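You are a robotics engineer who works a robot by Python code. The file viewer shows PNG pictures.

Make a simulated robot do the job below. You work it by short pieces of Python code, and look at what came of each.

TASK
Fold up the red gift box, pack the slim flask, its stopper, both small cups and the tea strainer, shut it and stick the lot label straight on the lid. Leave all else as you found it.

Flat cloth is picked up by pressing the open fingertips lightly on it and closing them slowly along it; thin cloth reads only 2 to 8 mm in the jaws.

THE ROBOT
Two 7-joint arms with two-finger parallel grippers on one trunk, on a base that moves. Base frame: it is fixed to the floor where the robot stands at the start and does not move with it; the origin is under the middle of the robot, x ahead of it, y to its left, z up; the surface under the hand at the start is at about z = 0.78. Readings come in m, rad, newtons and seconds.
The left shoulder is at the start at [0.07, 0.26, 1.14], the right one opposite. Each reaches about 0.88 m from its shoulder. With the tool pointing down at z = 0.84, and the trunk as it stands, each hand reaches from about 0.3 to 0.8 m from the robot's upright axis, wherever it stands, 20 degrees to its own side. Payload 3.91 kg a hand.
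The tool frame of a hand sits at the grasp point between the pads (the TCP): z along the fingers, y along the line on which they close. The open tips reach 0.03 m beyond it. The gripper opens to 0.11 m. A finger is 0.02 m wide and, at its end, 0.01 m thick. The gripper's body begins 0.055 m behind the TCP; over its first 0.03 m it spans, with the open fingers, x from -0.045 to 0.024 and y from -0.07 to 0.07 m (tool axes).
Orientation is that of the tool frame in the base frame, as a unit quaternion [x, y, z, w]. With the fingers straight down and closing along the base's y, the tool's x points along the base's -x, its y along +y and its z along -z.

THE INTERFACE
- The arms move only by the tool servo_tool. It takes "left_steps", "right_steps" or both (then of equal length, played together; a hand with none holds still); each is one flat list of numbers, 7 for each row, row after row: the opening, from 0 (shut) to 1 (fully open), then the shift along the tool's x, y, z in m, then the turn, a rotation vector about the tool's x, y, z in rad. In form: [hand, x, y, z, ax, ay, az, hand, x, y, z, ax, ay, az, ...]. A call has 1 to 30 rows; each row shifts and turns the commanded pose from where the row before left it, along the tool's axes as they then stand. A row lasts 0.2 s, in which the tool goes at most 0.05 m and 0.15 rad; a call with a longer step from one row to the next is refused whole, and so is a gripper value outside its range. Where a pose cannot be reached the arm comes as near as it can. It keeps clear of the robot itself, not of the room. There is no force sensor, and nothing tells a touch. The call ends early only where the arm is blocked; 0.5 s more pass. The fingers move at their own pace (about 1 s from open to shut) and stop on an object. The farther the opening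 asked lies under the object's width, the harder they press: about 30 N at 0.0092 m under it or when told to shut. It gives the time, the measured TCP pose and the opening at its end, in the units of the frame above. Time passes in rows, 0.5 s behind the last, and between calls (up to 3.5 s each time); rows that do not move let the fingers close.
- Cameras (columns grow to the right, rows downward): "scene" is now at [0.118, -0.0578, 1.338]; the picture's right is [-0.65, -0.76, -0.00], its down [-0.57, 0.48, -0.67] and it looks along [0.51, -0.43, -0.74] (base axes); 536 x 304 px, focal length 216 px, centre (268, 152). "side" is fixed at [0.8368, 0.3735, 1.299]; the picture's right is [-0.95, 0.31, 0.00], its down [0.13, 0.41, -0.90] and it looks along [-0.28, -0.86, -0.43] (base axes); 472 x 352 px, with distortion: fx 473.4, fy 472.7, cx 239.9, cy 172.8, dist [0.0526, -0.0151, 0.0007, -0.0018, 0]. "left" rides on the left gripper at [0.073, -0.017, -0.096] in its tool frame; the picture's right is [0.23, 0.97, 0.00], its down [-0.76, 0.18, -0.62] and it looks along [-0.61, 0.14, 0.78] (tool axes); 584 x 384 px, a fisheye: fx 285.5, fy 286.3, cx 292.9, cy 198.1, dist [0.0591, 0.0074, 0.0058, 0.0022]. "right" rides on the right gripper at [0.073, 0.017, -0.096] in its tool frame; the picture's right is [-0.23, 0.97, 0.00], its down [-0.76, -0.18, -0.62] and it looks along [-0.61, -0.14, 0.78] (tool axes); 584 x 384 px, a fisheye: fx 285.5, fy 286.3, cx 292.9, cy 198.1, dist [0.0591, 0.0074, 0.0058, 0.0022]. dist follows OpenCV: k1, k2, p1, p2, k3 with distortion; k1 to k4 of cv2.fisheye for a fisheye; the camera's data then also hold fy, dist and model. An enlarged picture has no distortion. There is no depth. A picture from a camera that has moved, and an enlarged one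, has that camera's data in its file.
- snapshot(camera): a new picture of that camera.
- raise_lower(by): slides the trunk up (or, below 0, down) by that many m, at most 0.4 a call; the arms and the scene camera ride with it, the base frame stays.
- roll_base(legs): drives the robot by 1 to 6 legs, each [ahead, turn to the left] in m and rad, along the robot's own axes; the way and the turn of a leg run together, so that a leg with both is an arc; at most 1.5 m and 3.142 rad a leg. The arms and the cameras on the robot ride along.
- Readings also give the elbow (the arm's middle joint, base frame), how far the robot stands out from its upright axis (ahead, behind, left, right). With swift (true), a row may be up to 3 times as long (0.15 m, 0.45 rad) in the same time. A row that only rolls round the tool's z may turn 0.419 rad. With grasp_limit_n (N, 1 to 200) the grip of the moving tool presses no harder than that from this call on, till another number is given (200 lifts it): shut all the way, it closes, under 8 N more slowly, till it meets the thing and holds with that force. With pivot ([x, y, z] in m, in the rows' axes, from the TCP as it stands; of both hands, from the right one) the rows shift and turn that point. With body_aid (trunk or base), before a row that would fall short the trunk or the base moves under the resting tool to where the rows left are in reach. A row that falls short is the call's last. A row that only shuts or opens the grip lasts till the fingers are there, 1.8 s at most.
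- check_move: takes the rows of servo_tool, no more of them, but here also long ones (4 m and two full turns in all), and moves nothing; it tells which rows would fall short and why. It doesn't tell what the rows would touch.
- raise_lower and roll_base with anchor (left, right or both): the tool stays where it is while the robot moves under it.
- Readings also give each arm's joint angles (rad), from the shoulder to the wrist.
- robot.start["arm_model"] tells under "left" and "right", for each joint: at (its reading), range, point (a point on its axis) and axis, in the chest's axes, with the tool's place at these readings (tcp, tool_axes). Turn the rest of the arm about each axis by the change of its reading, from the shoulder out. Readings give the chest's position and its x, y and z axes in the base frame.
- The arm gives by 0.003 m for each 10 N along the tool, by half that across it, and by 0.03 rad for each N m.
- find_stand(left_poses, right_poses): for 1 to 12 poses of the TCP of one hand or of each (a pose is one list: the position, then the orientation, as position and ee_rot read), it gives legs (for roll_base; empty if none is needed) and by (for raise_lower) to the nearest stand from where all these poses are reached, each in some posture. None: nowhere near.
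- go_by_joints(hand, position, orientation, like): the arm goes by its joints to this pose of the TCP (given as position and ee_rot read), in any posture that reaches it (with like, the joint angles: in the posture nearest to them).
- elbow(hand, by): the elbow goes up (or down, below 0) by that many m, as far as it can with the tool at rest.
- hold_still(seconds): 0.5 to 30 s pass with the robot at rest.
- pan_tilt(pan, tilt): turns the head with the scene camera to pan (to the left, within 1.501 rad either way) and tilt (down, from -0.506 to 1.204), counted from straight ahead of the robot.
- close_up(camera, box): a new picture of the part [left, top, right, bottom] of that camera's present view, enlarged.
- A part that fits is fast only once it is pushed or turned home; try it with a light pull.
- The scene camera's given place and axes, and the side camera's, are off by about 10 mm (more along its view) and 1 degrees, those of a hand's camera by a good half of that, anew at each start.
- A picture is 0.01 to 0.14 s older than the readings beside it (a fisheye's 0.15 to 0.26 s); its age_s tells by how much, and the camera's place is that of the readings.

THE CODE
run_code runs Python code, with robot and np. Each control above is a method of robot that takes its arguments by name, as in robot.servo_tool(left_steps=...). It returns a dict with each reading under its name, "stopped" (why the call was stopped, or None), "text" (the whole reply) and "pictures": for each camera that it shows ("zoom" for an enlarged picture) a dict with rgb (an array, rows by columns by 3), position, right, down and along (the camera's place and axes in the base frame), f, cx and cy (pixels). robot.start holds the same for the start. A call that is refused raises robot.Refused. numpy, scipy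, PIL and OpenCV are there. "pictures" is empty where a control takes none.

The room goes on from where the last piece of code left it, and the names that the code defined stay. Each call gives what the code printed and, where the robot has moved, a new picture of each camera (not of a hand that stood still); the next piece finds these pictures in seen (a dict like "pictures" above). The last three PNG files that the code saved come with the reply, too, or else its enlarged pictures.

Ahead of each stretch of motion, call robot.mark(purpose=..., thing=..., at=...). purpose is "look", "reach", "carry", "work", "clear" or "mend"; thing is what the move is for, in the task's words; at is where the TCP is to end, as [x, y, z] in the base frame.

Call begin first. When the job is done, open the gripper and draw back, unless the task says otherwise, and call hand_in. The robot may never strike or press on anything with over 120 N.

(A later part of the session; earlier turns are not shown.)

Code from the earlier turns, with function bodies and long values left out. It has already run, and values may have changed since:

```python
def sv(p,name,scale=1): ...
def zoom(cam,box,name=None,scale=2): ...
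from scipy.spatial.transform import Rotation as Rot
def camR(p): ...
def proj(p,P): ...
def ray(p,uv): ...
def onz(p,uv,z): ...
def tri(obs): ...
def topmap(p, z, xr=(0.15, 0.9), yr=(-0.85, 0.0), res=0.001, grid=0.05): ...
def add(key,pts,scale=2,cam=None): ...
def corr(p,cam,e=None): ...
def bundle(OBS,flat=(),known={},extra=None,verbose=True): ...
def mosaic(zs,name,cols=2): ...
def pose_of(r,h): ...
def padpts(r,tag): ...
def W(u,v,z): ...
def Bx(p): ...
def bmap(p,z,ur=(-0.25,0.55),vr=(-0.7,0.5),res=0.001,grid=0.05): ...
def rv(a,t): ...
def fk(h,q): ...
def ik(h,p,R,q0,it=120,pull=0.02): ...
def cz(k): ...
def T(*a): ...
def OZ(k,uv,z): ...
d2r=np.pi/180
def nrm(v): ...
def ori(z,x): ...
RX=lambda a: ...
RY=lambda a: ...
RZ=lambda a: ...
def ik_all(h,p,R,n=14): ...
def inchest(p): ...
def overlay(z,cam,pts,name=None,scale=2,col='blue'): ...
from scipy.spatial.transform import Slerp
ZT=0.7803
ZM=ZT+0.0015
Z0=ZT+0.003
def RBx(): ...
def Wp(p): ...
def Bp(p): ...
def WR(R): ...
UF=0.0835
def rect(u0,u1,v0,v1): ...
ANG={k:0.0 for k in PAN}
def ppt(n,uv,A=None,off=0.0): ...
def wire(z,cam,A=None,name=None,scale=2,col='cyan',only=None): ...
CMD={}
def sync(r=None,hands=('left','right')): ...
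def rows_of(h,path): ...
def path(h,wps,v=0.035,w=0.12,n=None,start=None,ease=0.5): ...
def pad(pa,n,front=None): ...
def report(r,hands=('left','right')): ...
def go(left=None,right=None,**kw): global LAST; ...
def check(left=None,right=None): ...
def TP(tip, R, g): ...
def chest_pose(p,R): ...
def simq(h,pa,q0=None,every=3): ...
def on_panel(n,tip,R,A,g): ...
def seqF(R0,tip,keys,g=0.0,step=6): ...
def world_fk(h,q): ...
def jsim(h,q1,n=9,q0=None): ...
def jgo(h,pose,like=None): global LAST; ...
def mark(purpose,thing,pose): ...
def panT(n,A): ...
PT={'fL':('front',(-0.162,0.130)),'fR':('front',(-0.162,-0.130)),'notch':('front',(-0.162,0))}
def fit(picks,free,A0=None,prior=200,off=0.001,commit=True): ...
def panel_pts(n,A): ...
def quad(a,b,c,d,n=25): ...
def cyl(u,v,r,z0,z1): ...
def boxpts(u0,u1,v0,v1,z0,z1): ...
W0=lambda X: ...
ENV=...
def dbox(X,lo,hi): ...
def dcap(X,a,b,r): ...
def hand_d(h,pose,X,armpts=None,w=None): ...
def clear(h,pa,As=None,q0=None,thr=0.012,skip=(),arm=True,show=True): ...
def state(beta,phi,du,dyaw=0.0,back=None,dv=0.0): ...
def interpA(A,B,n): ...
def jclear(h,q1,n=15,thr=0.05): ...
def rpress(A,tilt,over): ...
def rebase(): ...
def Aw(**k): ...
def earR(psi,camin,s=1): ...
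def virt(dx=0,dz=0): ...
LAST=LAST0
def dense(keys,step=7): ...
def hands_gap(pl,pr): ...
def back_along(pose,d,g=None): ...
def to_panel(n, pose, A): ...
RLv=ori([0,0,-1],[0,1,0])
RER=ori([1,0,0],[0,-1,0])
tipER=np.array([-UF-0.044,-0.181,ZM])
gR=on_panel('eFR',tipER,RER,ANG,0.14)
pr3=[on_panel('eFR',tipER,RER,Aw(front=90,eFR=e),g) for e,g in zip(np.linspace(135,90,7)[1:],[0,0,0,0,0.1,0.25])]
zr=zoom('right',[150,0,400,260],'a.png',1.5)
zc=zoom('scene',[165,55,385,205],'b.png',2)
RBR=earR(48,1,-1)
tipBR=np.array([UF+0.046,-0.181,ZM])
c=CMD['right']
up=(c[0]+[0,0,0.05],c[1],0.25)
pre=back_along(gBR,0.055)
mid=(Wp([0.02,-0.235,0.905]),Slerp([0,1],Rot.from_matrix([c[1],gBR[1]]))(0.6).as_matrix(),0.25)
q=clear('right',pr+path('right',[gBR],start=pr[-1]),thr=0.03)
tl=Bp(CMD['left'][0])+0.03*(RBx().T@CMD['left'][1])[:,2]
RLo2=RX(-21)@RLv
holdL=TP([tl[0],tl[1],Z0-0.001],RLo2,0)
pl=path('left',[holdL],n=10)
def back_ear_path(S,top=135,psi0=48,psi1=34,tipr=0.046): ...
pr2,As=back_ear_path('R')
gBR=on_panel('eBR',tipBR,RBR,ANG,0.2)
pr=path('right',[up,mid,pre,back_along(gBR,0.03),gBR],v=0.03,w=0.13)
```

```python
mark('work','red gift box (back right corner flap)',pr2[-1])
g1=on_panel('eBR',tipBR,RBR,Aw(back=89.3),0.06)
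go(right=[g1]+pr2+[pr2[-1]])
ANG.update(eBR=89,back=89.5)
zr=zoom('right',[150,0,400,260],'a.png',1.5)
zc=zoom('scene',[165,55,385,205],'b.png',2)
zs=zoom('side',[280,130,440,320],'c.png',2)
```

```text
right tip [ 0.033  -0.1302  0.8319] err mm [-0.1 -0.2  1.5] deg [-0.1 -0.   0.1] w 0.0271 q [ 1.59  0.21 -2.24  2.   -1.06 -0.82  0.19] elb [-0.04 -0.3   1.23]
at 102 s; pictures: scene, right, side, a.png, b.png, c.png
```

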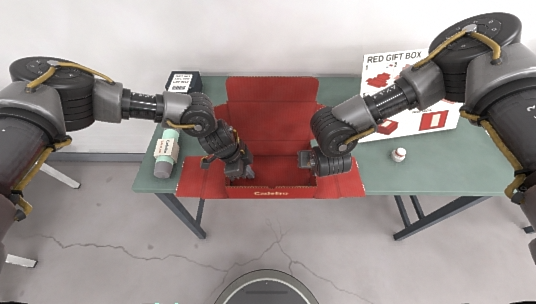

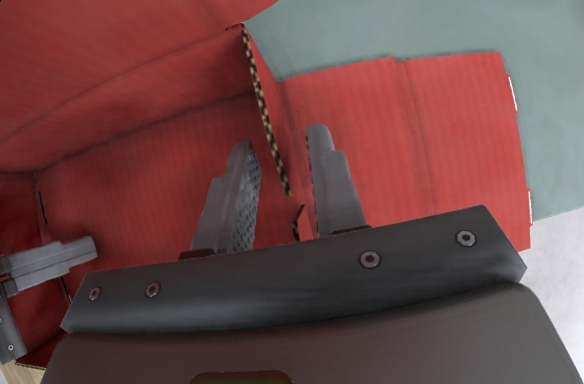

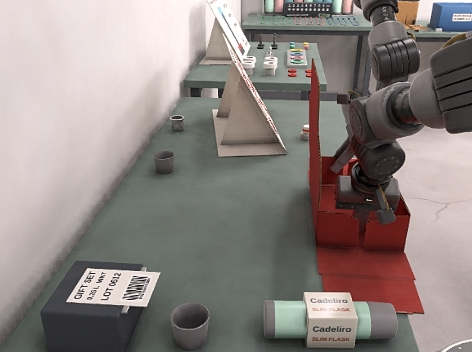

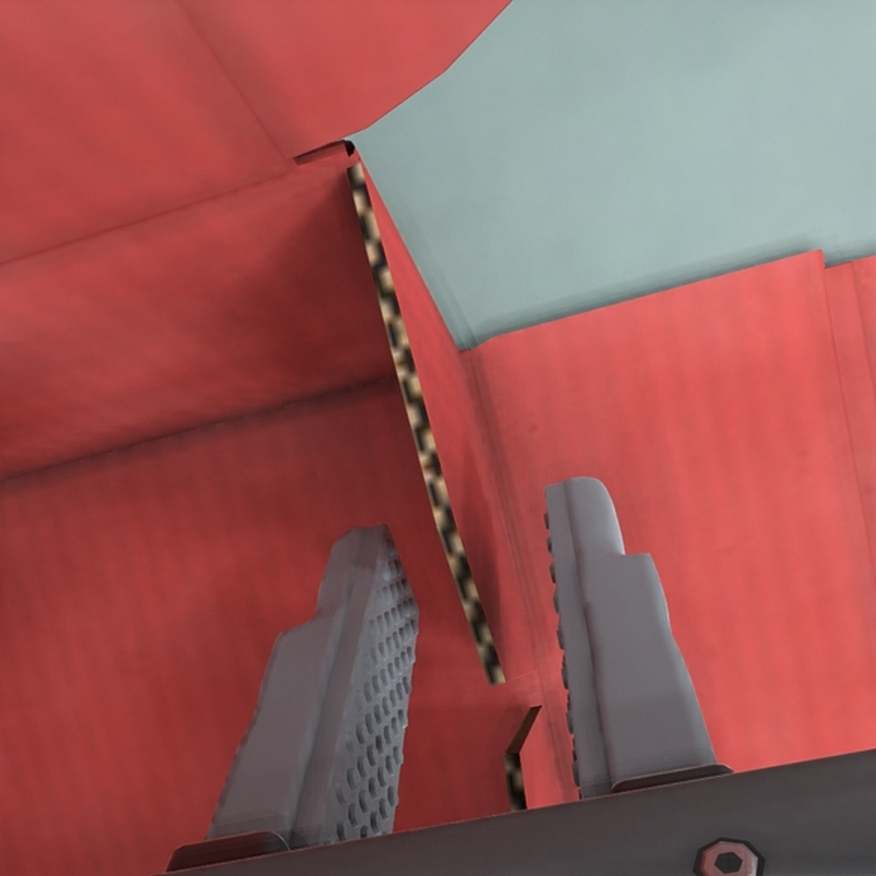

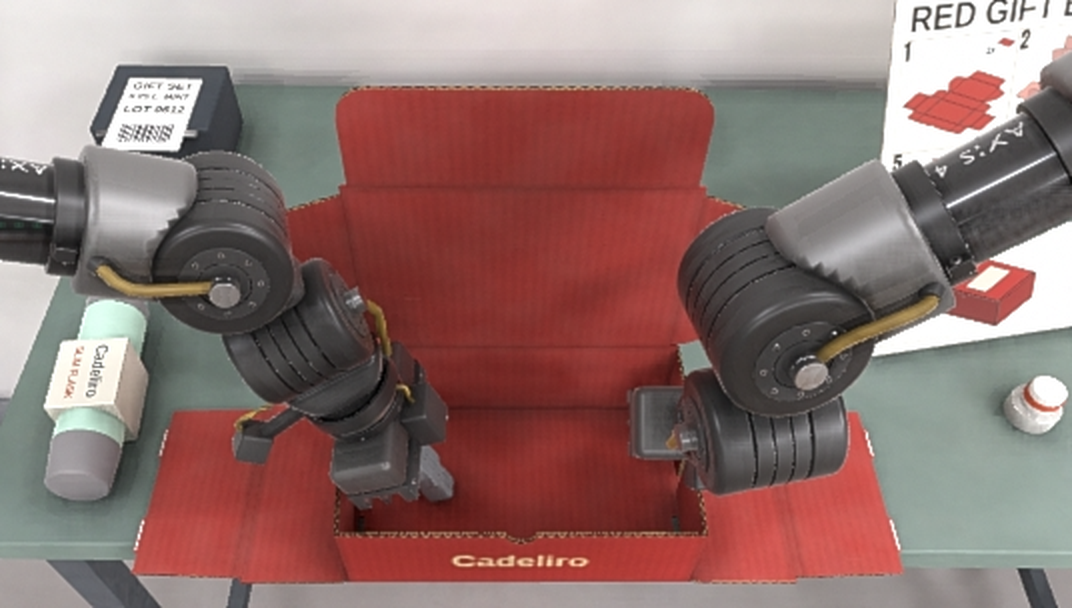

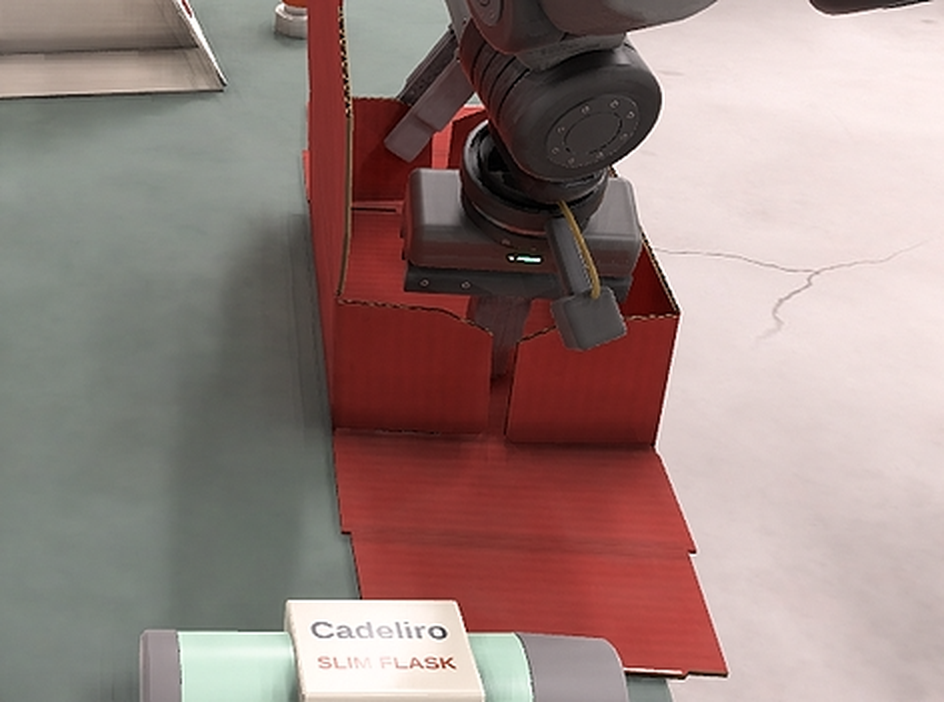

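```python
A=fit([(zc,'scene',2,dict(iRF=(901,574),iRB=(861,415),iLF=(135,574),iLB=(175,411),notch=(520,535),fL=(337,534),fR=(705,535),lL=(341,188),lR=(705,187),hR=(675,346))),
 (zs,'side',2,dict(oLB=(342,532),oLF=(696,551),iLF=(728,674),fL=(678,316),eLF1=(517,343),eLB1=(491,332),bL=(338,301))),
 (zr,'right',1.5,dict(eRB1=(495,682),eRF0=(535,707),oRB=(821,251),bR=(349,143)))],['du','dv','dyaw','front','back','lid','eFR','eBR'],off=0.0005)
rebase()
def edge_u(v):
    a=Bp(W(-0.1445+0.0848*0.3,0.3,ZT)); b=Bp(W(-0.1445-0.0848*0.4,-0.4,ZT)); return a[0]+(b[0]-a[0])*(v-a[1])/(b[1]-a[1])
print('table edge',edge_u(0.27),edge_u(-0.27))
def finger_verts(w,side):   # side=+1: finger at +y
    V=[]
    for x in (-0.0103,0.0103):
        V+=[(x,side*w/2,0.03),(x,side*(w/2+0.007),0.03),(x*0.85,side*(w/2+0.0098),0.027),(x,side*w/2,0.0),(x*0.9,side*(w/2+0.0135),0.002)]
    return np.array(V)
def side_pose(S,th,phi,tau,alpha,w,u,rf=0.05,gap=0.0):
    s=1 if S=='L' else -1
    A=Aw(**{'out'+S:th,'top'+S:phi/2,'in'+S:phi/2})
    R=rv([1,0,0],s*tau*d2r)@ori([np.sin(alpha*d2r),-s*np.cos(alpha*d2r),0],[np.cos(alpha*d2r),s*np.sin(alpha*d2r),0])
    up=s*1   # tool y of the upper/inner finger
    y_up=np.sign((rv([1,0,0],-s*tau*d2r)@R)[2,1])
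    Rp,t=panT('in'+S,A); n=Rp[:,2]; c=ppt('in'+S,(u,s*(0.2207+rf)),A,-0.0015-gap)
    V=finger_verts(w,y_up)@R.T; tipV=V[[0,1,2,5,6,7]]; sup=(V@n).max()
    ref=tipV.mean(0); tcp=c-ref; tcp=tcp+n*(ref@n-sup)
    return (Wp(tcp),WR(R),w/0.11),A
def side_keys(u0,u1=-0.04):
    #      th  phi tau alpha w     u    rf   gap
    return [(0,0,0,50,0.004,u0,0.052,0.004),(6,5,0,50,0.004,u0,0.052,0),(18,14,0,50,0.008,u0+0.004,0.052,0),(40,30,0,45,0.03,u0+0.012,0.05,0),(65,35,6,35,0.065,u1,0.05,0),(90,38,19,22,0.092,u1,0.05,0),
      (90,65,32,12,0.088,u1,0.05,0),(90,90,45,4,0.077,u1,0.05,0),(90,120,60,0,0.058,u1,0.05,0),(90,150,75,0,0.036,u1,0.052,0),(90,168,85,0,0.0205,u1,0.055,0)]
def side_path(S,keys,step=9):
    out=[];As=[];Ks=[]
    for a,b in zip(keys,keys[1:]):
        a=np.array(a,float);b=np.array(b,float); n=int(np.ceil(max(abs(b[0]+b[1]-a[0]-a[1]),1)/step))
        for x in np.linspace(0,1,n+1)[1:]:
            k=a+(b-a)*x; p,A=side_pose(S,*k); out.append(p); As.append(A); Ks.append(k)
    return out,As,Ks
u0=edge_u(-0.27)-0.013
KR=side_keys(u0); p0,_=side_pose('R',*KR[0]); ps,As,Ks=side_path('R',KR); print(len(ps),u0)
for k,p,A in list(zip(Ks,ps,As))[::2]:
    X=panel_pts('outR',A); Y=(X-p[0])@p[1]; 
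    ds={n:hand_d('right',p,panel_pts(n,A))['finger'].min()-0.0015 for n in ('inR','outR','front','eFR')}
    print(k[:2].round(0),Bp(p[0]).round(3),{a:round(b*1000,1) for a,b in ds.items()},round(hand_d('right',p,ENV['table'])['finger'].min()*1000,1))
c=CMD['right']; pre=back_along(p0,0.045)
pr=path('right',[(c[0]+[0,0,0.05],c[1],0.25),TP([-0.06,-0.25,0.90],RY(50)@RBx().T@p0[1],0.1),(pre[0]+[0,0,0.03],WR(RY(8)@RBx().T@p0[1]),0.04),pre,p0],v=0.035,w=0.13)
q=clear('right',pr,thr=0.015)
clear('right',ps,As,q0=q,thr=0.02,skip=[('finger','inR'),('finger','outR'),('finger','topR')]); hands_gap([CMD['left']],ps)
clear('left',[CMD['left']]*len(As),As,thr=0.03,arm=False)
check(right=pr+ps)
```

```text
rms 1.54 du 1.2±0.3, dv 1.8±0.3, dyaw 0.6±0.1, front 91.2±0.5, back 88.1±0.3, lid -2.4±0.7, eFR 89.6±0.4, eBR 88.9±0.3
table edge -0.049574755638299654 -0.056271281092264314
34 -0.06927128109226431
[3. 2.] [-0.091 -0.292  0.774] {'inR': np.float64(3.7), 'outR': np.float64(48.6), 'front': np.float64(133.4), 'eFR': np.float64(133.1)} 5.6
[10.  8.] [-0.09  -0.29   0.799] {'inR': np.float64(-0.7), 'outR': np.float64(47.3), 'front': np.float64(131.1), 'eFR': np.float64(130.7)} 6.9
[18. 14.] [-0.087 -0.283  0.821] {'inR': np.float64(-0.1), 'outR': np.float64(43.6), 'front': np.float64(124.7), 'eFR': np.float64(124.1)} 26.7
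[27. 20.] [-0.084 -0.271  0.84 ] {'inR': np.float64(-0.3), 'outR': np.float64(36.0), 'front': np.float64(112.6), 'eFR': np.float64(111.7)} 41.2
[36. 27.] [-0.08  -0.255  0.856] {'inR': np.float64(1.1), 'outR': np.float64(26.1), 'front': np.float64(96.6), 'eFR': np.float64(95.1)} 50.6
[46. 31.] [-0.073 -0.234  0.869] {'inR': np.float64(0.5), 'outR': np.float64(14.8), 'front': np.float64(77.1), 'eFR': np.float64(73.8)} 55.3
[59. 34.] [-0.062 -0.209  0.876] {'inR': np.float64(0.0), 'outR': np.float64(6.8), 'front': np.float64(57.5), 'eFR': np.float64(49.1)} 53.6
[71. 36.] [-0.055 -0.183  0.879] {'inR': np.float64(2.0), 'outR': np.float64(6.3), 'front': np.float64(42.9), 'eFR': np.float64(27.1)} 48.1
[84. 37.] [-0.052 -0.16   0.877] {'inR': np.float64(1.4), 'outR': np.float64(3.3), 'front': np.float64(33.3), 'eFR': np.float64(10.0)} 38.0
[90. 47.] [-0.049 -0.144  0.873] {'inR': np.float64(0.9), 'outR': np.float64(0.2), 'front': np.float64(30.5), 'eFR': np.float64(3.0)} 30.0
[90. 65.] [-0.046 -0.137  0.87 ] {'inR': np.float64(0.6), 'outR': np.float64(-0.0), 'front': np.float64(31.2), 'eFR': np.float64(2.9)} 27.3
[90. 82.] [-0.043 -0.132  0.866] {'inR': np.float64(0.4), 'outR': np.float64(0.7), 'front': np.float64(31.3), 'eFR': np.float64(3.3)} 28.1
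[90. 98.] [-0.042 -0.128  0.862] {'inR': np.float64(0.3), 'outR': np.float64(1.1), 'front': np.float64(30.1), 'eFR': np.float64(3.5)} 29.0
[ 90. 112.] [-0.041 -0.126  0.858] {'inR': np.float64(0.3), 'outR': np.float64(0.9), 'front': np.float64(29.7), 'eFR': np.float64(3.2)} 29.9
[ 90. 128.] [-0.04  -0.124  0.853] {'inR': np.float64(0.8), 'outR': np.float64(0.8), 'front': np.float64(29.9), 'eFR': np.float64(2.8)} 30.2
[ 90. 142.] [-0.04  -0.124  0.848] {'inR': np.float64(1.2), 'outR': np.float64(0.9), 'front': np.float64(29.9), 'eFR': np.float64(3.0)} 29.9
[ 90. 159.] [-0.04  -0.125  0.843] {'inR': np.float64(0.5), 'outR': np.float64(0.8), 'front': np.float64(29.9), 'eFR': np.float64(2.8)} 28.9
right 26 rows; ik err 0.0 finger-table 6@25; finger-inR 7@25; finger-eBR 11@0
   qmin [ 0.28  0.22 -2.2   1.39 -1.17 -0.79 -0.54] qmax [ 1.68  1.38 -1.74  2.26  1.21  0.48  0.29]
right 34 rows; ik err 0.0 finger-eFR 2@33; finger-table 6@1
   qmin [ 0.34  0.39 -1.9   1.47 -1.15 -0.21 -0.84] qmax [ 1.44  1.07 -1.72  1.97  1.09  0.42 -0.15]
gap between hands 117 mm
left 34 rows; ik err 0 finger-base -4@0; finger-table -1@0; body-front 12@0; body-eFL 14@0; body-eBL 16@0; body-back 29@0; body-lid 29@0; body-wL 30@0
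every row is in reach
at 102 s; pictures: scene, side
```

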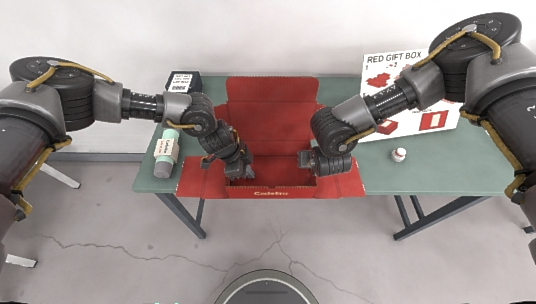

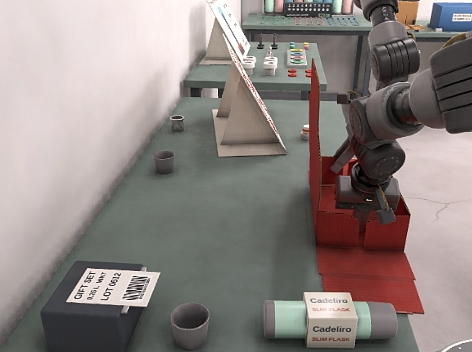

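```python
def side_keys(u0,u1=-0.04):
    #      th  phi tau alpha w     u    rf   gap
    return [(0,0,0,56,0.002,u0,0.052,0.005),(4,3,0,56,0.002,u0,0.052,0),(9,7,0,55,0.002,u0+0.002,0.052,0),(18,14,0,52,0.006,u0+0.012,0.052,0),(40,30,0,45,0.03,u0+0.018,0.05,0),(65,35,6,35,0.065,u1,0.05,0),(90,38,19,22,0.092,u1,0.05,0),
      (90,65,32,12,0.088,u1,0.05,0),(90,90,45,4,0.077,u1,0.05,0),(90,120,60,0,0.058,u1,0.05,0),(90,150,75,0,0.036,u1,0.052,0),(90,168,85,0,0.0205,u1,0.055,0)]
u0=edge_u(-0.27)-0.010
KR=side_keys(u0); p0,_=side_pose('R',*KR[0]); ps,As,Ks=side_path('R',KR)
pre=back_along(p0,0.04)
pr=path('right',[(c[0]+[0,0,0.05],c[1],0.25),TP([-0.06,-0.25,0.90],RY(50)@RBx().T@p0[1],0.1),(back_along(p0,0.055)[0]+[0,0,0.03],WR(RY(8)@RBx().T@p0[1]),0.02),pre],v=0.035,w=0.13)
pr+=path('right',[p0],start=pre,v=0.018)
q=clear('right',pr,thr=0.015); clear('right',ps,As,q0=q,thr=0.02,skip=[('finger','inR'),('finger','outR'),('finger','topR')])
mark('reach','red gift box (right side wall)',p0)
go(right=pr)
wire(zoom('right',[170,20,420,280]),'right',name='a.png',scale=1.5,only=['outR','inR'])
```

```text
right 29 rows; ik err 0.0 finger-table 4@28; finger-inR 7@28; finger-eBR 11@0
   qmin [ 0.24  0.22 -2.2   1.44 -1.17 -0.79 -0.61] qmax [ 1.68  1.37 -1.68  2.31  1.24  0.37  0.3 ]
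right 33 rows; ik err 0.0 finger-eFR 2@32; finger-table 3@0
   qmin [ 0.29  0.39 -1.89  1.54 -1.16 -0.21 -0.84] qmax [ 1.43  1.06 -1.68  1.97  1.1   0.32 -0.15]
right tip [-0.0639 -0.2752  0.7607] err mm [ 1.6 -3.1 -0.1] deg [ 0.1 -0.   0.1] w 0.0002 q [ 0.32  0.87 -1.77  1.44  1.18  0.32 -0.56] elb [-0.34 -0.52  0.98]
at 108 s; pictures: scene, right, side, a.png
```

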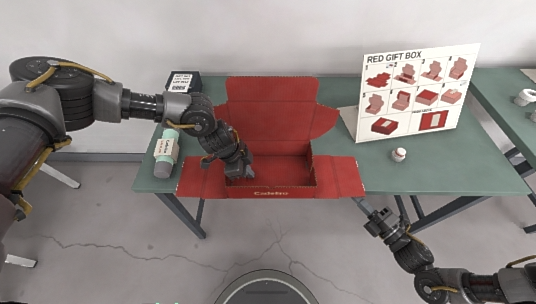

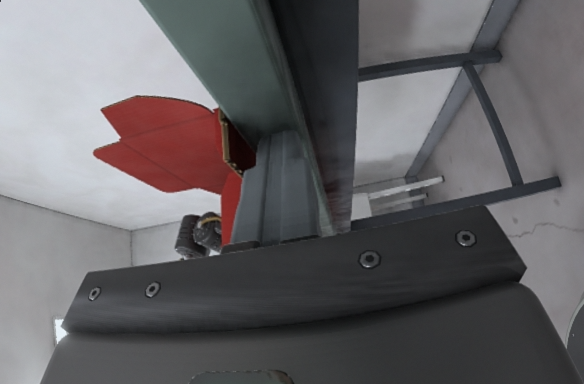

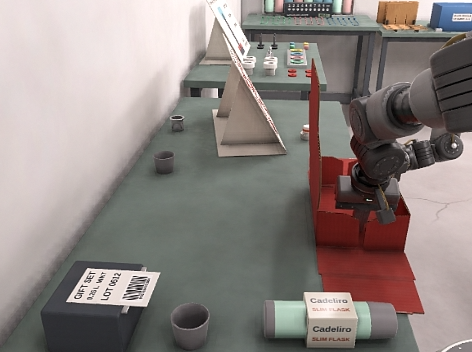

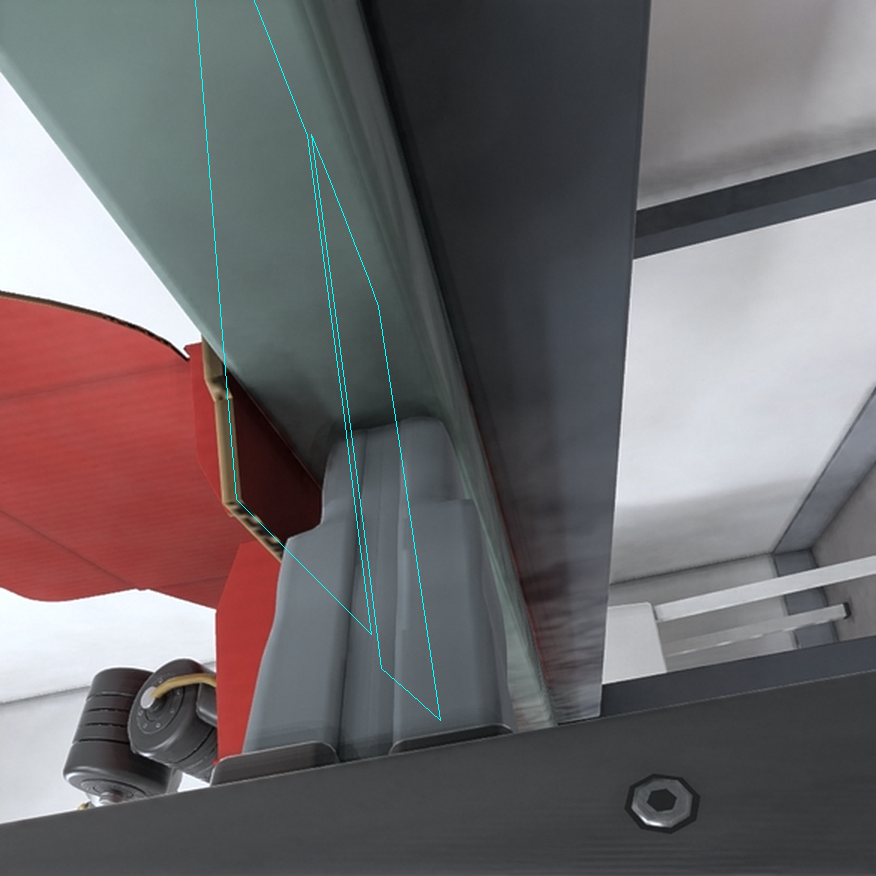

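```python
def nudge(h,f=1.0):
    p,R=pose_of(LAST,h); CMD[h][0]=CMD[h][0]+f*(p-CMD[h][0])
nudge('right',0.8)
n1=[i for i,k in enumerate(Ks) if k[0]>=89.9][0]+1
mark('work','red gift box (right side wall)',ps[n1-1])
go(right=ps[:n1]); report(LAST,('left',))
wire(zoom('scene',[215,70,395,205]),'scene',As[n1-1],name='a.png',only=['outR','inR','topR','base'])
zr=zoom('right',[60,0,520,300]); wire(zr,'right',As[n1-1],name='b.png',scale=1.5,only=['outR','inR'])
```

```text
right tip [-0.041  -0.1229  0.8661] err mm [-1.4 -0.9  1.4] deg [-0.5 -0.1 -0.1] w 0.0917 q [ 0.98  0.98 -1.91  1.97  0.25  0.09 -0.81] elb [-0.23 -0.55  1.1 ]
left tip [-0.0059  0.0608  0.7861] err mm [0.6 1.7 3.8] deg [-0.  -0.4  0.1] w 0.0 q [ 1.41  0.34 -1.99  1.67 -0.75 -0.1   1.26] elb [-0.06  0.37  1.17]
at 112 s; pictures: scene, right, side, a.png, b.png
```

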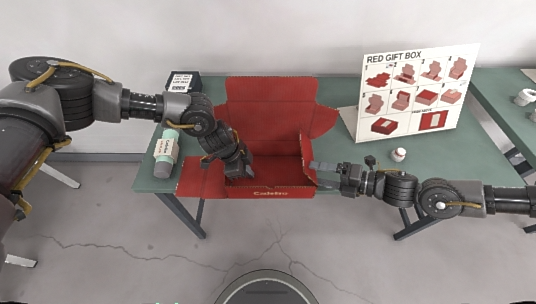

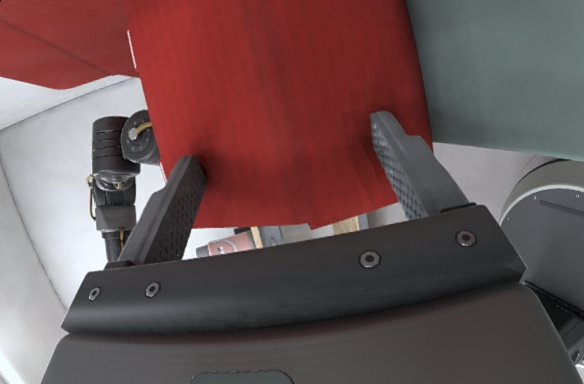

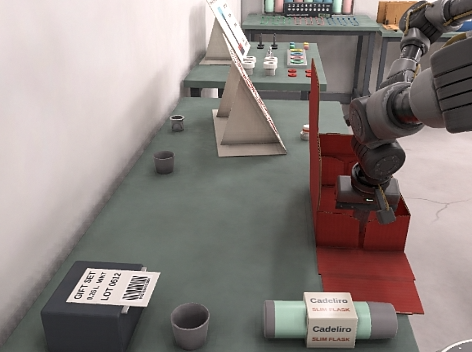

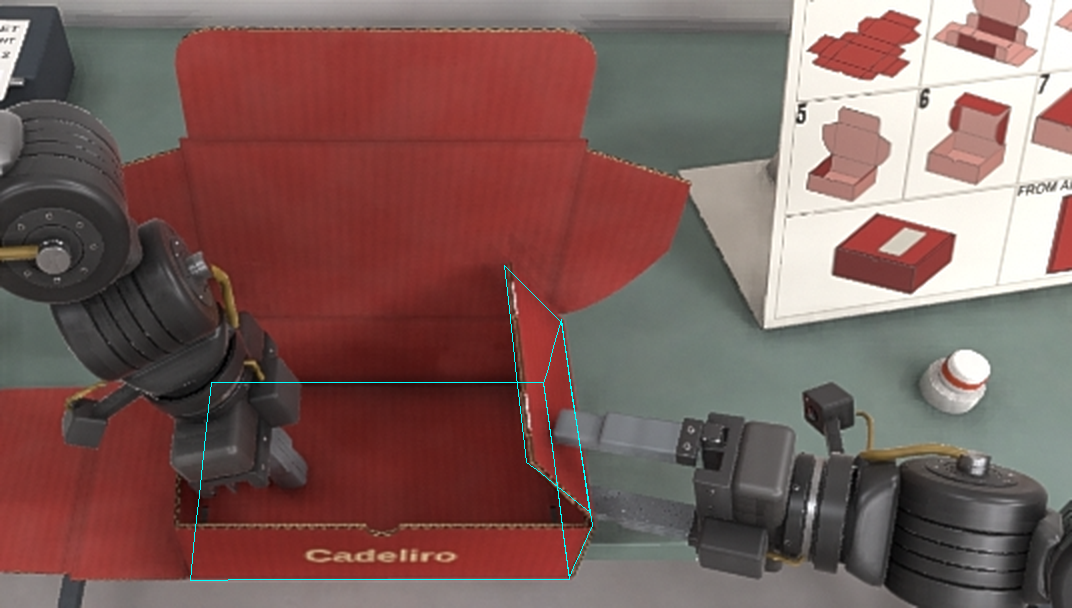

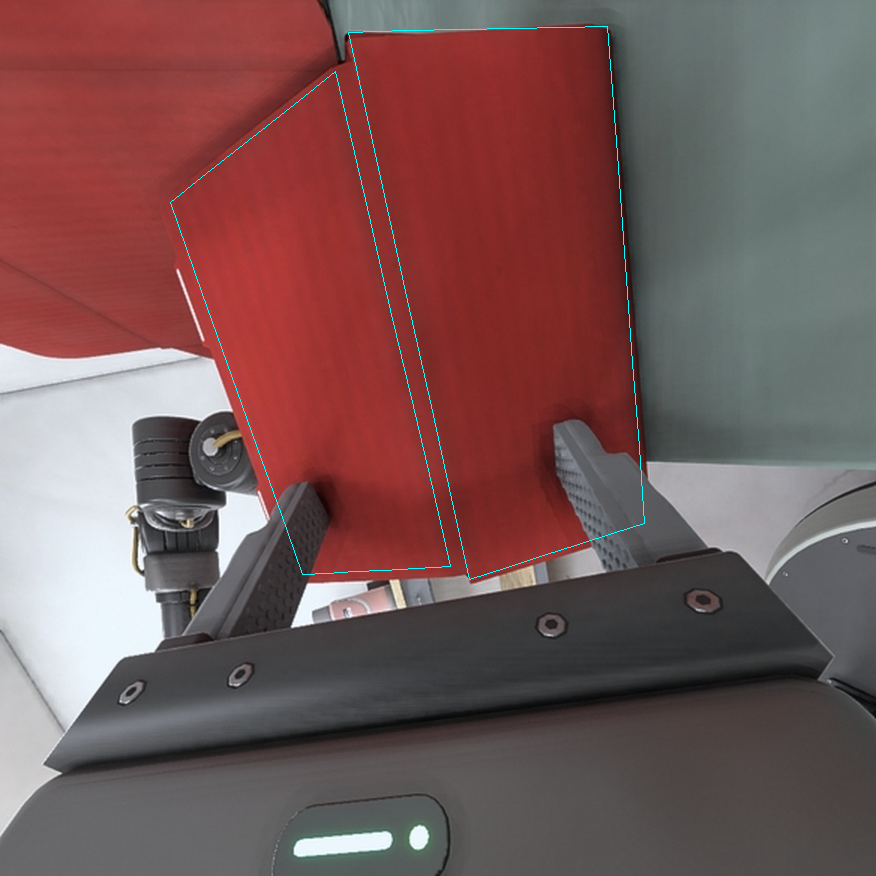

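```python
mark('work','red gift box (right side wall)',ps[-1])
go(right=ps[n1:]); report(LAST,('left',))
wire(zoom('scene',[260,130,350,205]),'scene',As[-1],name='a.png',only=['outR','inR','topR'])
zr=zoom('right',[140,0,440,260],'b.png',1.5)
zl=zoom('side',[290,140,420,240],'c.png',2)
```

```text
right tip [-0.0417 -0.1221  0.8169] err mm [-1.9  1.7  7. ] deg [-0.1 -0.4 -0.1] w 0.0239 q [ 1.58  0.33 -2.12  1.89 -0.96 -0.15 -0.08] elb [-0.05 -0.35  1.23]
left tip [-0.0055  0.0618  0.7859] err mm [0.9 2.8 3.6] deg [-0.2 -0.6  0.1] w 0.0 q [ 1.4   0.34 -2.    1.66 -0.75 -0.1   1.25] elb [-0.06  0.37  1.17]
at 115 s; pictures: scene, right, side, a.png, b.png, c.png
```

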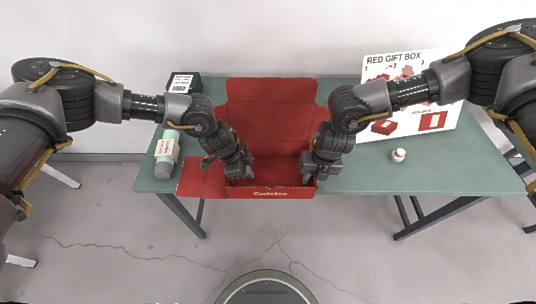

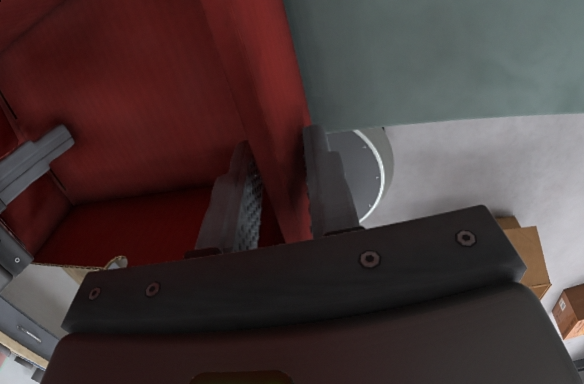

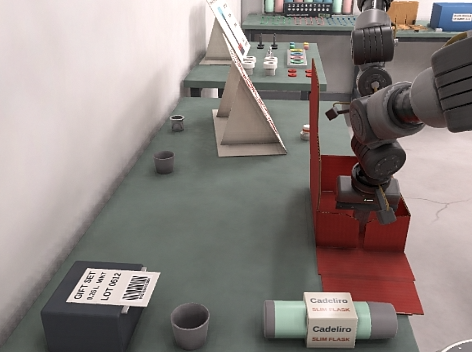

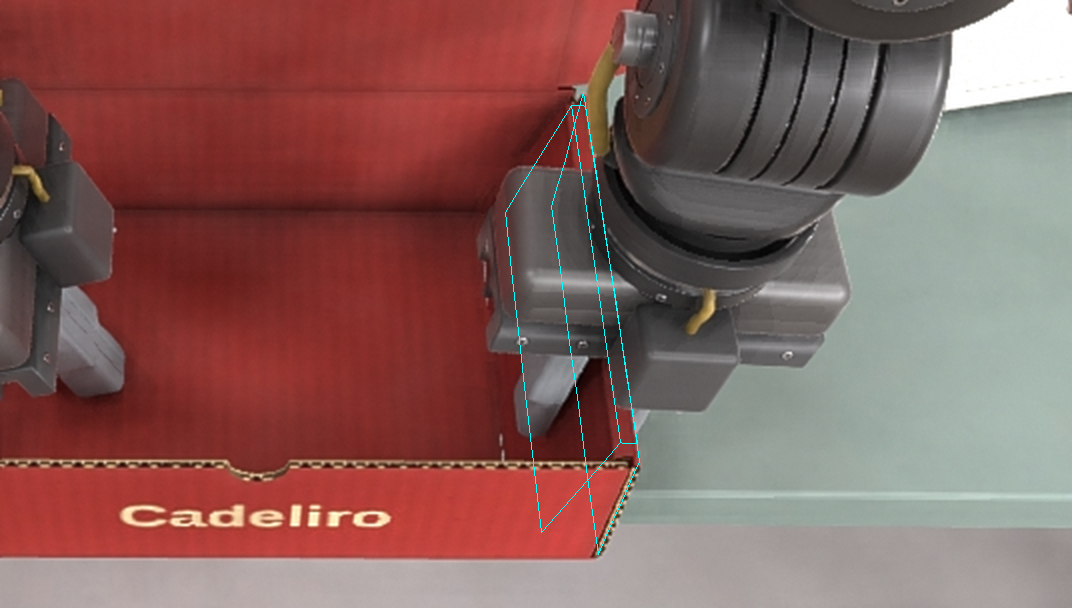

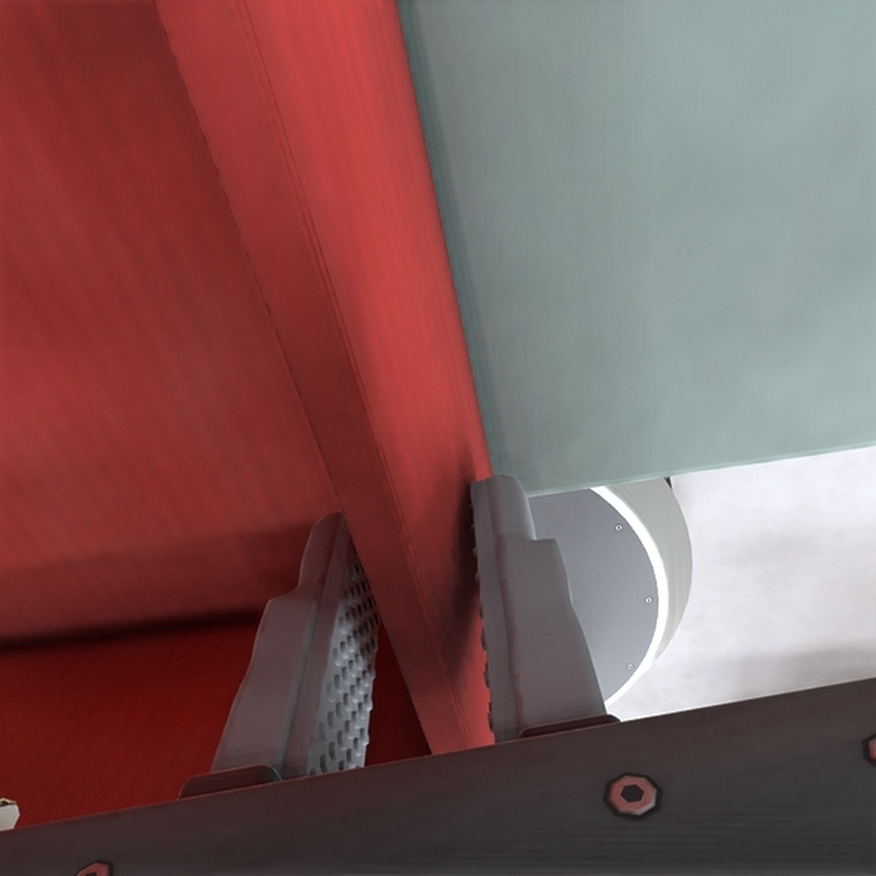

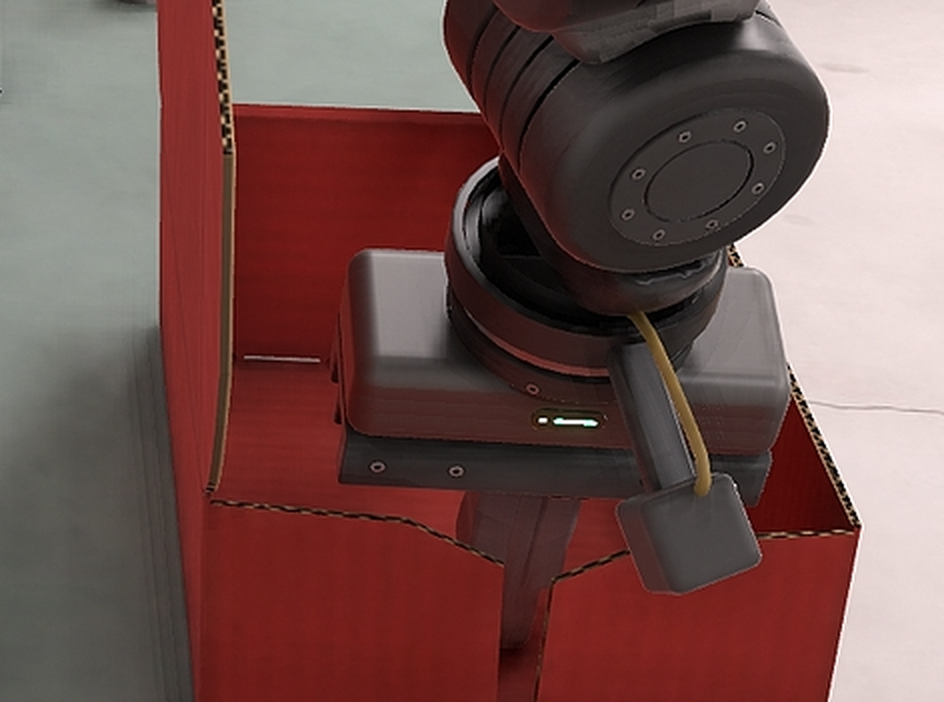

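```python
RSv=ori([0,0,-1],[1,0,0])
c=CMD['right']; t0=Bp(c[0])+0.03*(RBx().T@c[1])[:,2]; print(t0)
pr=[TP([t0[0],t0[1]-0.0005,t0[2]+0.006],RX(4)@RSv,0.0205/0.11),TP([t0[0],-0.1265,t0[2]+0.009],RX(2.5)@RSv,0.015/0.11),TP([t0[0],-0.1285,t0[2]+0.010],RX(1)@RSv,0.009/0.11),TP([t0[0],-0.1300,t0[2]+0.010],RSv,0.004/0.11),TP([t0[0],-0.1300,t0[2]+0.010],RSv,0.002/0.11)]
print(RBx().T@c[1],RX(4)@RSv)
go(right=pr+[pr[-1]]*2)
zr=zoom('right',[140,0,440,260],'b.png',1.5)
zl=zoom('side',[300,145,378,203],'c.png',2)
zc=zoom('scene',[260,140,349,200],'a.png')
```

```text
[-0.04   -0.1238  0.8099]
[[ 1.      0.     -0.    ]
 [-0.     -0.9962  0.0872]
 [ 0.     -0.0872 -0.9962]] [[ 1.      0.      0.    ]
 [ 0.     -0.9976  0.0698]
 [ 0.     -0.0698 -0.9976]]
right tip [-0.0393 -0.1264  0.8207] err mm [0.6 3.  0.8] deg [ 1.1 -0.1 -0. ] w 0.0215 q [ 1.6   0.28 -2.13  1.88 -1.02 -0.13 -0.03] elb [-0.05 -0.33  1.24]
at 117 s; pictures: scene, right, side, b.png, c.png, a.png
```

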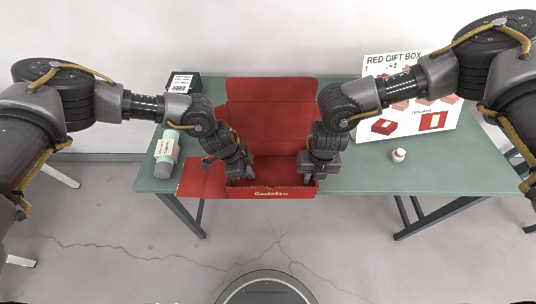

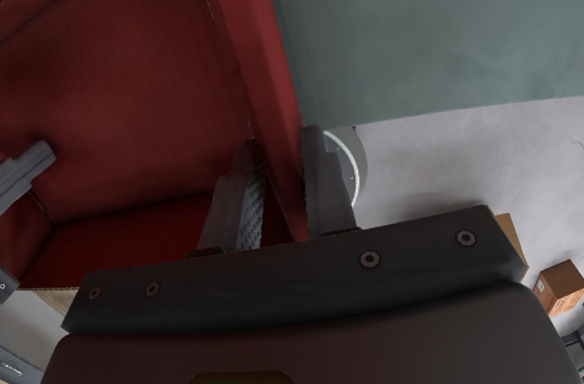

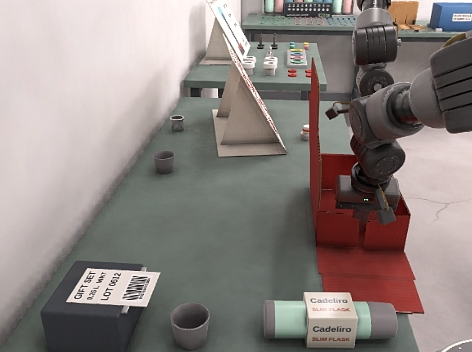

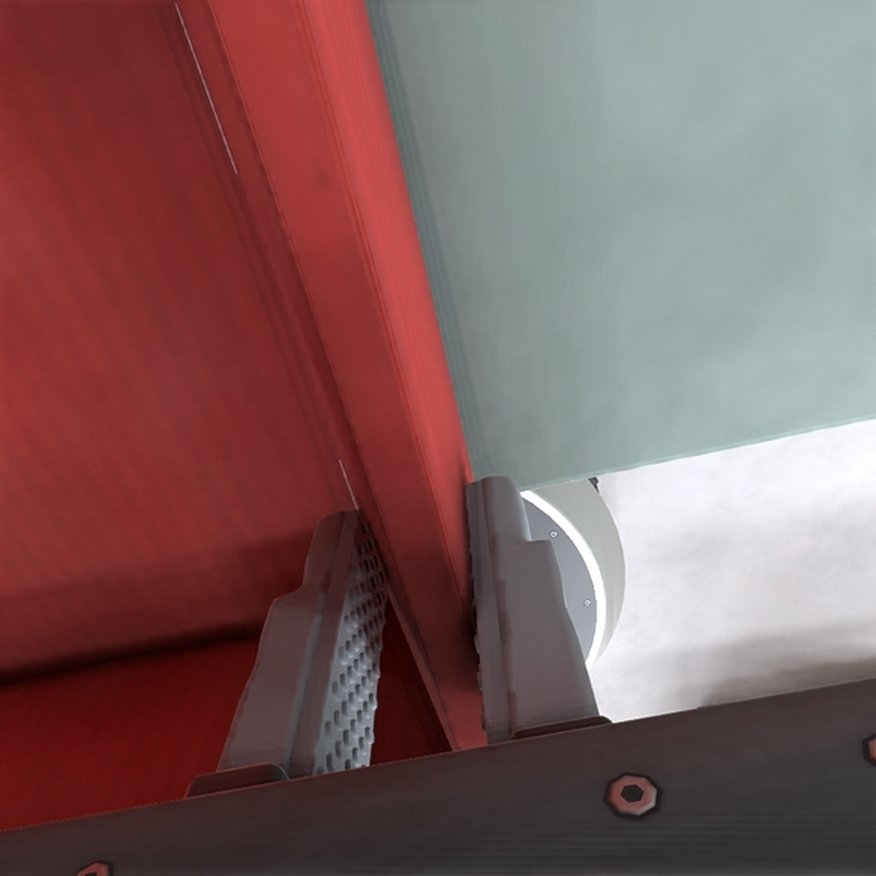

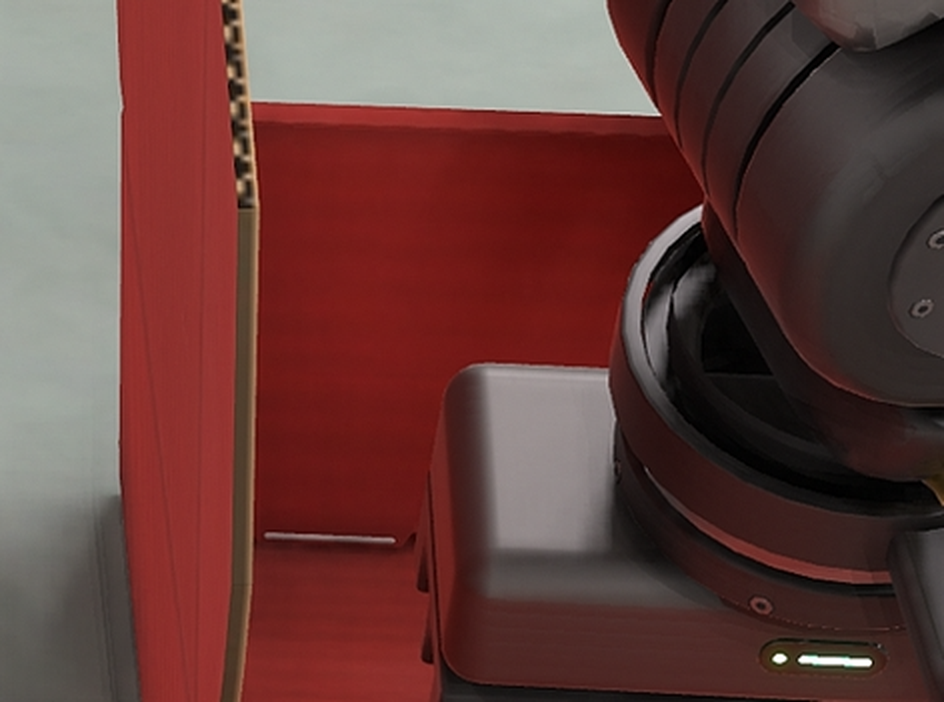

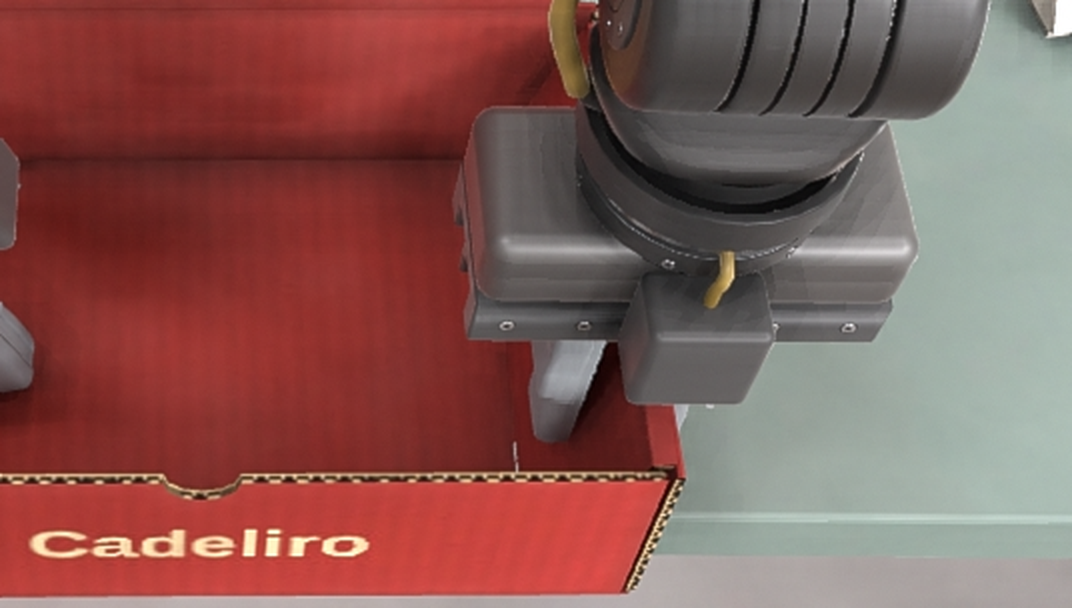

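```python
PT['oRF0']=('outR',(-0.0823,-0.1325)); PT['oLF0']=('outL',(-0.0823,0.1325))
zc2=zoom('scene',[165,55,385,205],'b.png',2)
A=fit([(zc,'scene',2,dict(notch=(201,477),oRF=(681,479),oRF0=(628,592),fR=(667,477)))],['du','dv','outR'],A0=Aw(outR=88,topR=100,inR=65),off=0,commit=False)
print('tab',Bp(onz(corr(zc,'scene'),(515.5/2,456/2),Z0+0.002)[0]),Bp(onz(corr(zr,'right'),(236/1.5,173/1.5),Z0+0.002)[0]),Bp(onz(corr(zr,'right'),(340/1.5,460/1.5),Z0+0.002)[0]))
report(LAST)
```

```text
rms 1.31 du 0.7±0.4, dv -2.6±0.5, outR 89.4±0.5
tab [-0.0369 -0.1048  0.7853] [ 0.0293 -0.1049  0.7853] [-0.0329 -0.105   0.7853]
left tip [-0.0054  0.0589  0.7868] err mm [1.2 0.  4.4] deg [-0.4 -0.3 -0. ] w 0.0 q [ 1.4   0.34 -1.99  1.67 -0.74 -0.1   1.25] elb [-0.06  0.37  1.17]
right tip [-0.0393 -0.1264  0.8207] err mm [0.6 3.  0.8] deg [ 1.1 -0.1 -0. ] w 0.0215 q [ 1.6   0.28 -2.13  1.88 -1.02 -0.13 -0.03] elb [-0.05 -0.33  1.24]
at 117 s; pictures: b.png
```

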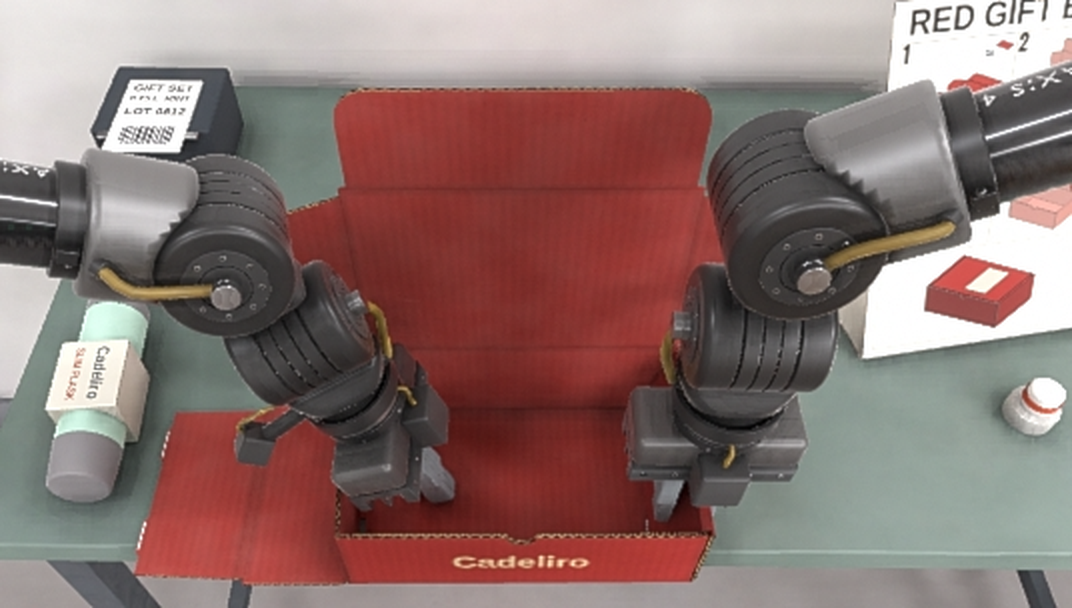

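```python
ANG.update(dv=-2.6,du=0.5); rebase(); ANG.update(outR=90,topR=100,inR=64)
def straddle(S,w,z,u=-0.04,g=None,out=0.1343):
    s=1 if S=='L' else -1
    return TP([u,s*(out-w/2),z],RSv,(w if g is None else g)/0.11)
pr=[straddle('R',0.028,0.819),straddle('R',0.033,0.812),straddle('R',0.036,0.800),straddle('R',0.036,0.792),straddle('R',0.036,Z0+0.006),straddle('R',0.036,Z0+0.006)]
pr+=[straddle('R',0.030,Z0+0.006,g=0.027),straddle('R',0.026,Z0+0.006,g=0.018),straddle('R',0.022,Z0+0.006,g=0.0),straddle('R',0.022,Z0+0.006,g=0.0)]
mark('work','red gift box (right side wall tabs)',pr[-1])
go(right=pr); report(LAST,('left',))
zl=zoom('side',[300,145,378,203],'c.png',2)
zc=zoom('scene',[260,140,349,200],'a.png')
```

```text
right tip [-0.0404 -0.1254  0.7918] err mm [-0.4 -2.6  2.5] deg [ 1.  -0.2 -0. ] w 0.0187 q [ 1.53  0.27 -2.14  1.82 -0.99 -0.17 -0.07] elb [-0.05 -0.32  1.21]
left tip [-0.0054  0.0632  0.7865] err mm [1.7 1.5 4.2] deg [ 0.1 -0.4 -0.1] w 0.0 q [ 1.4   0.34 -2.    1.67 -0.75 -0.1   1.25] elb [-0.06  0.37  1.17]
at 120 s; pictures: scene, right, side, c.png, a.png
```

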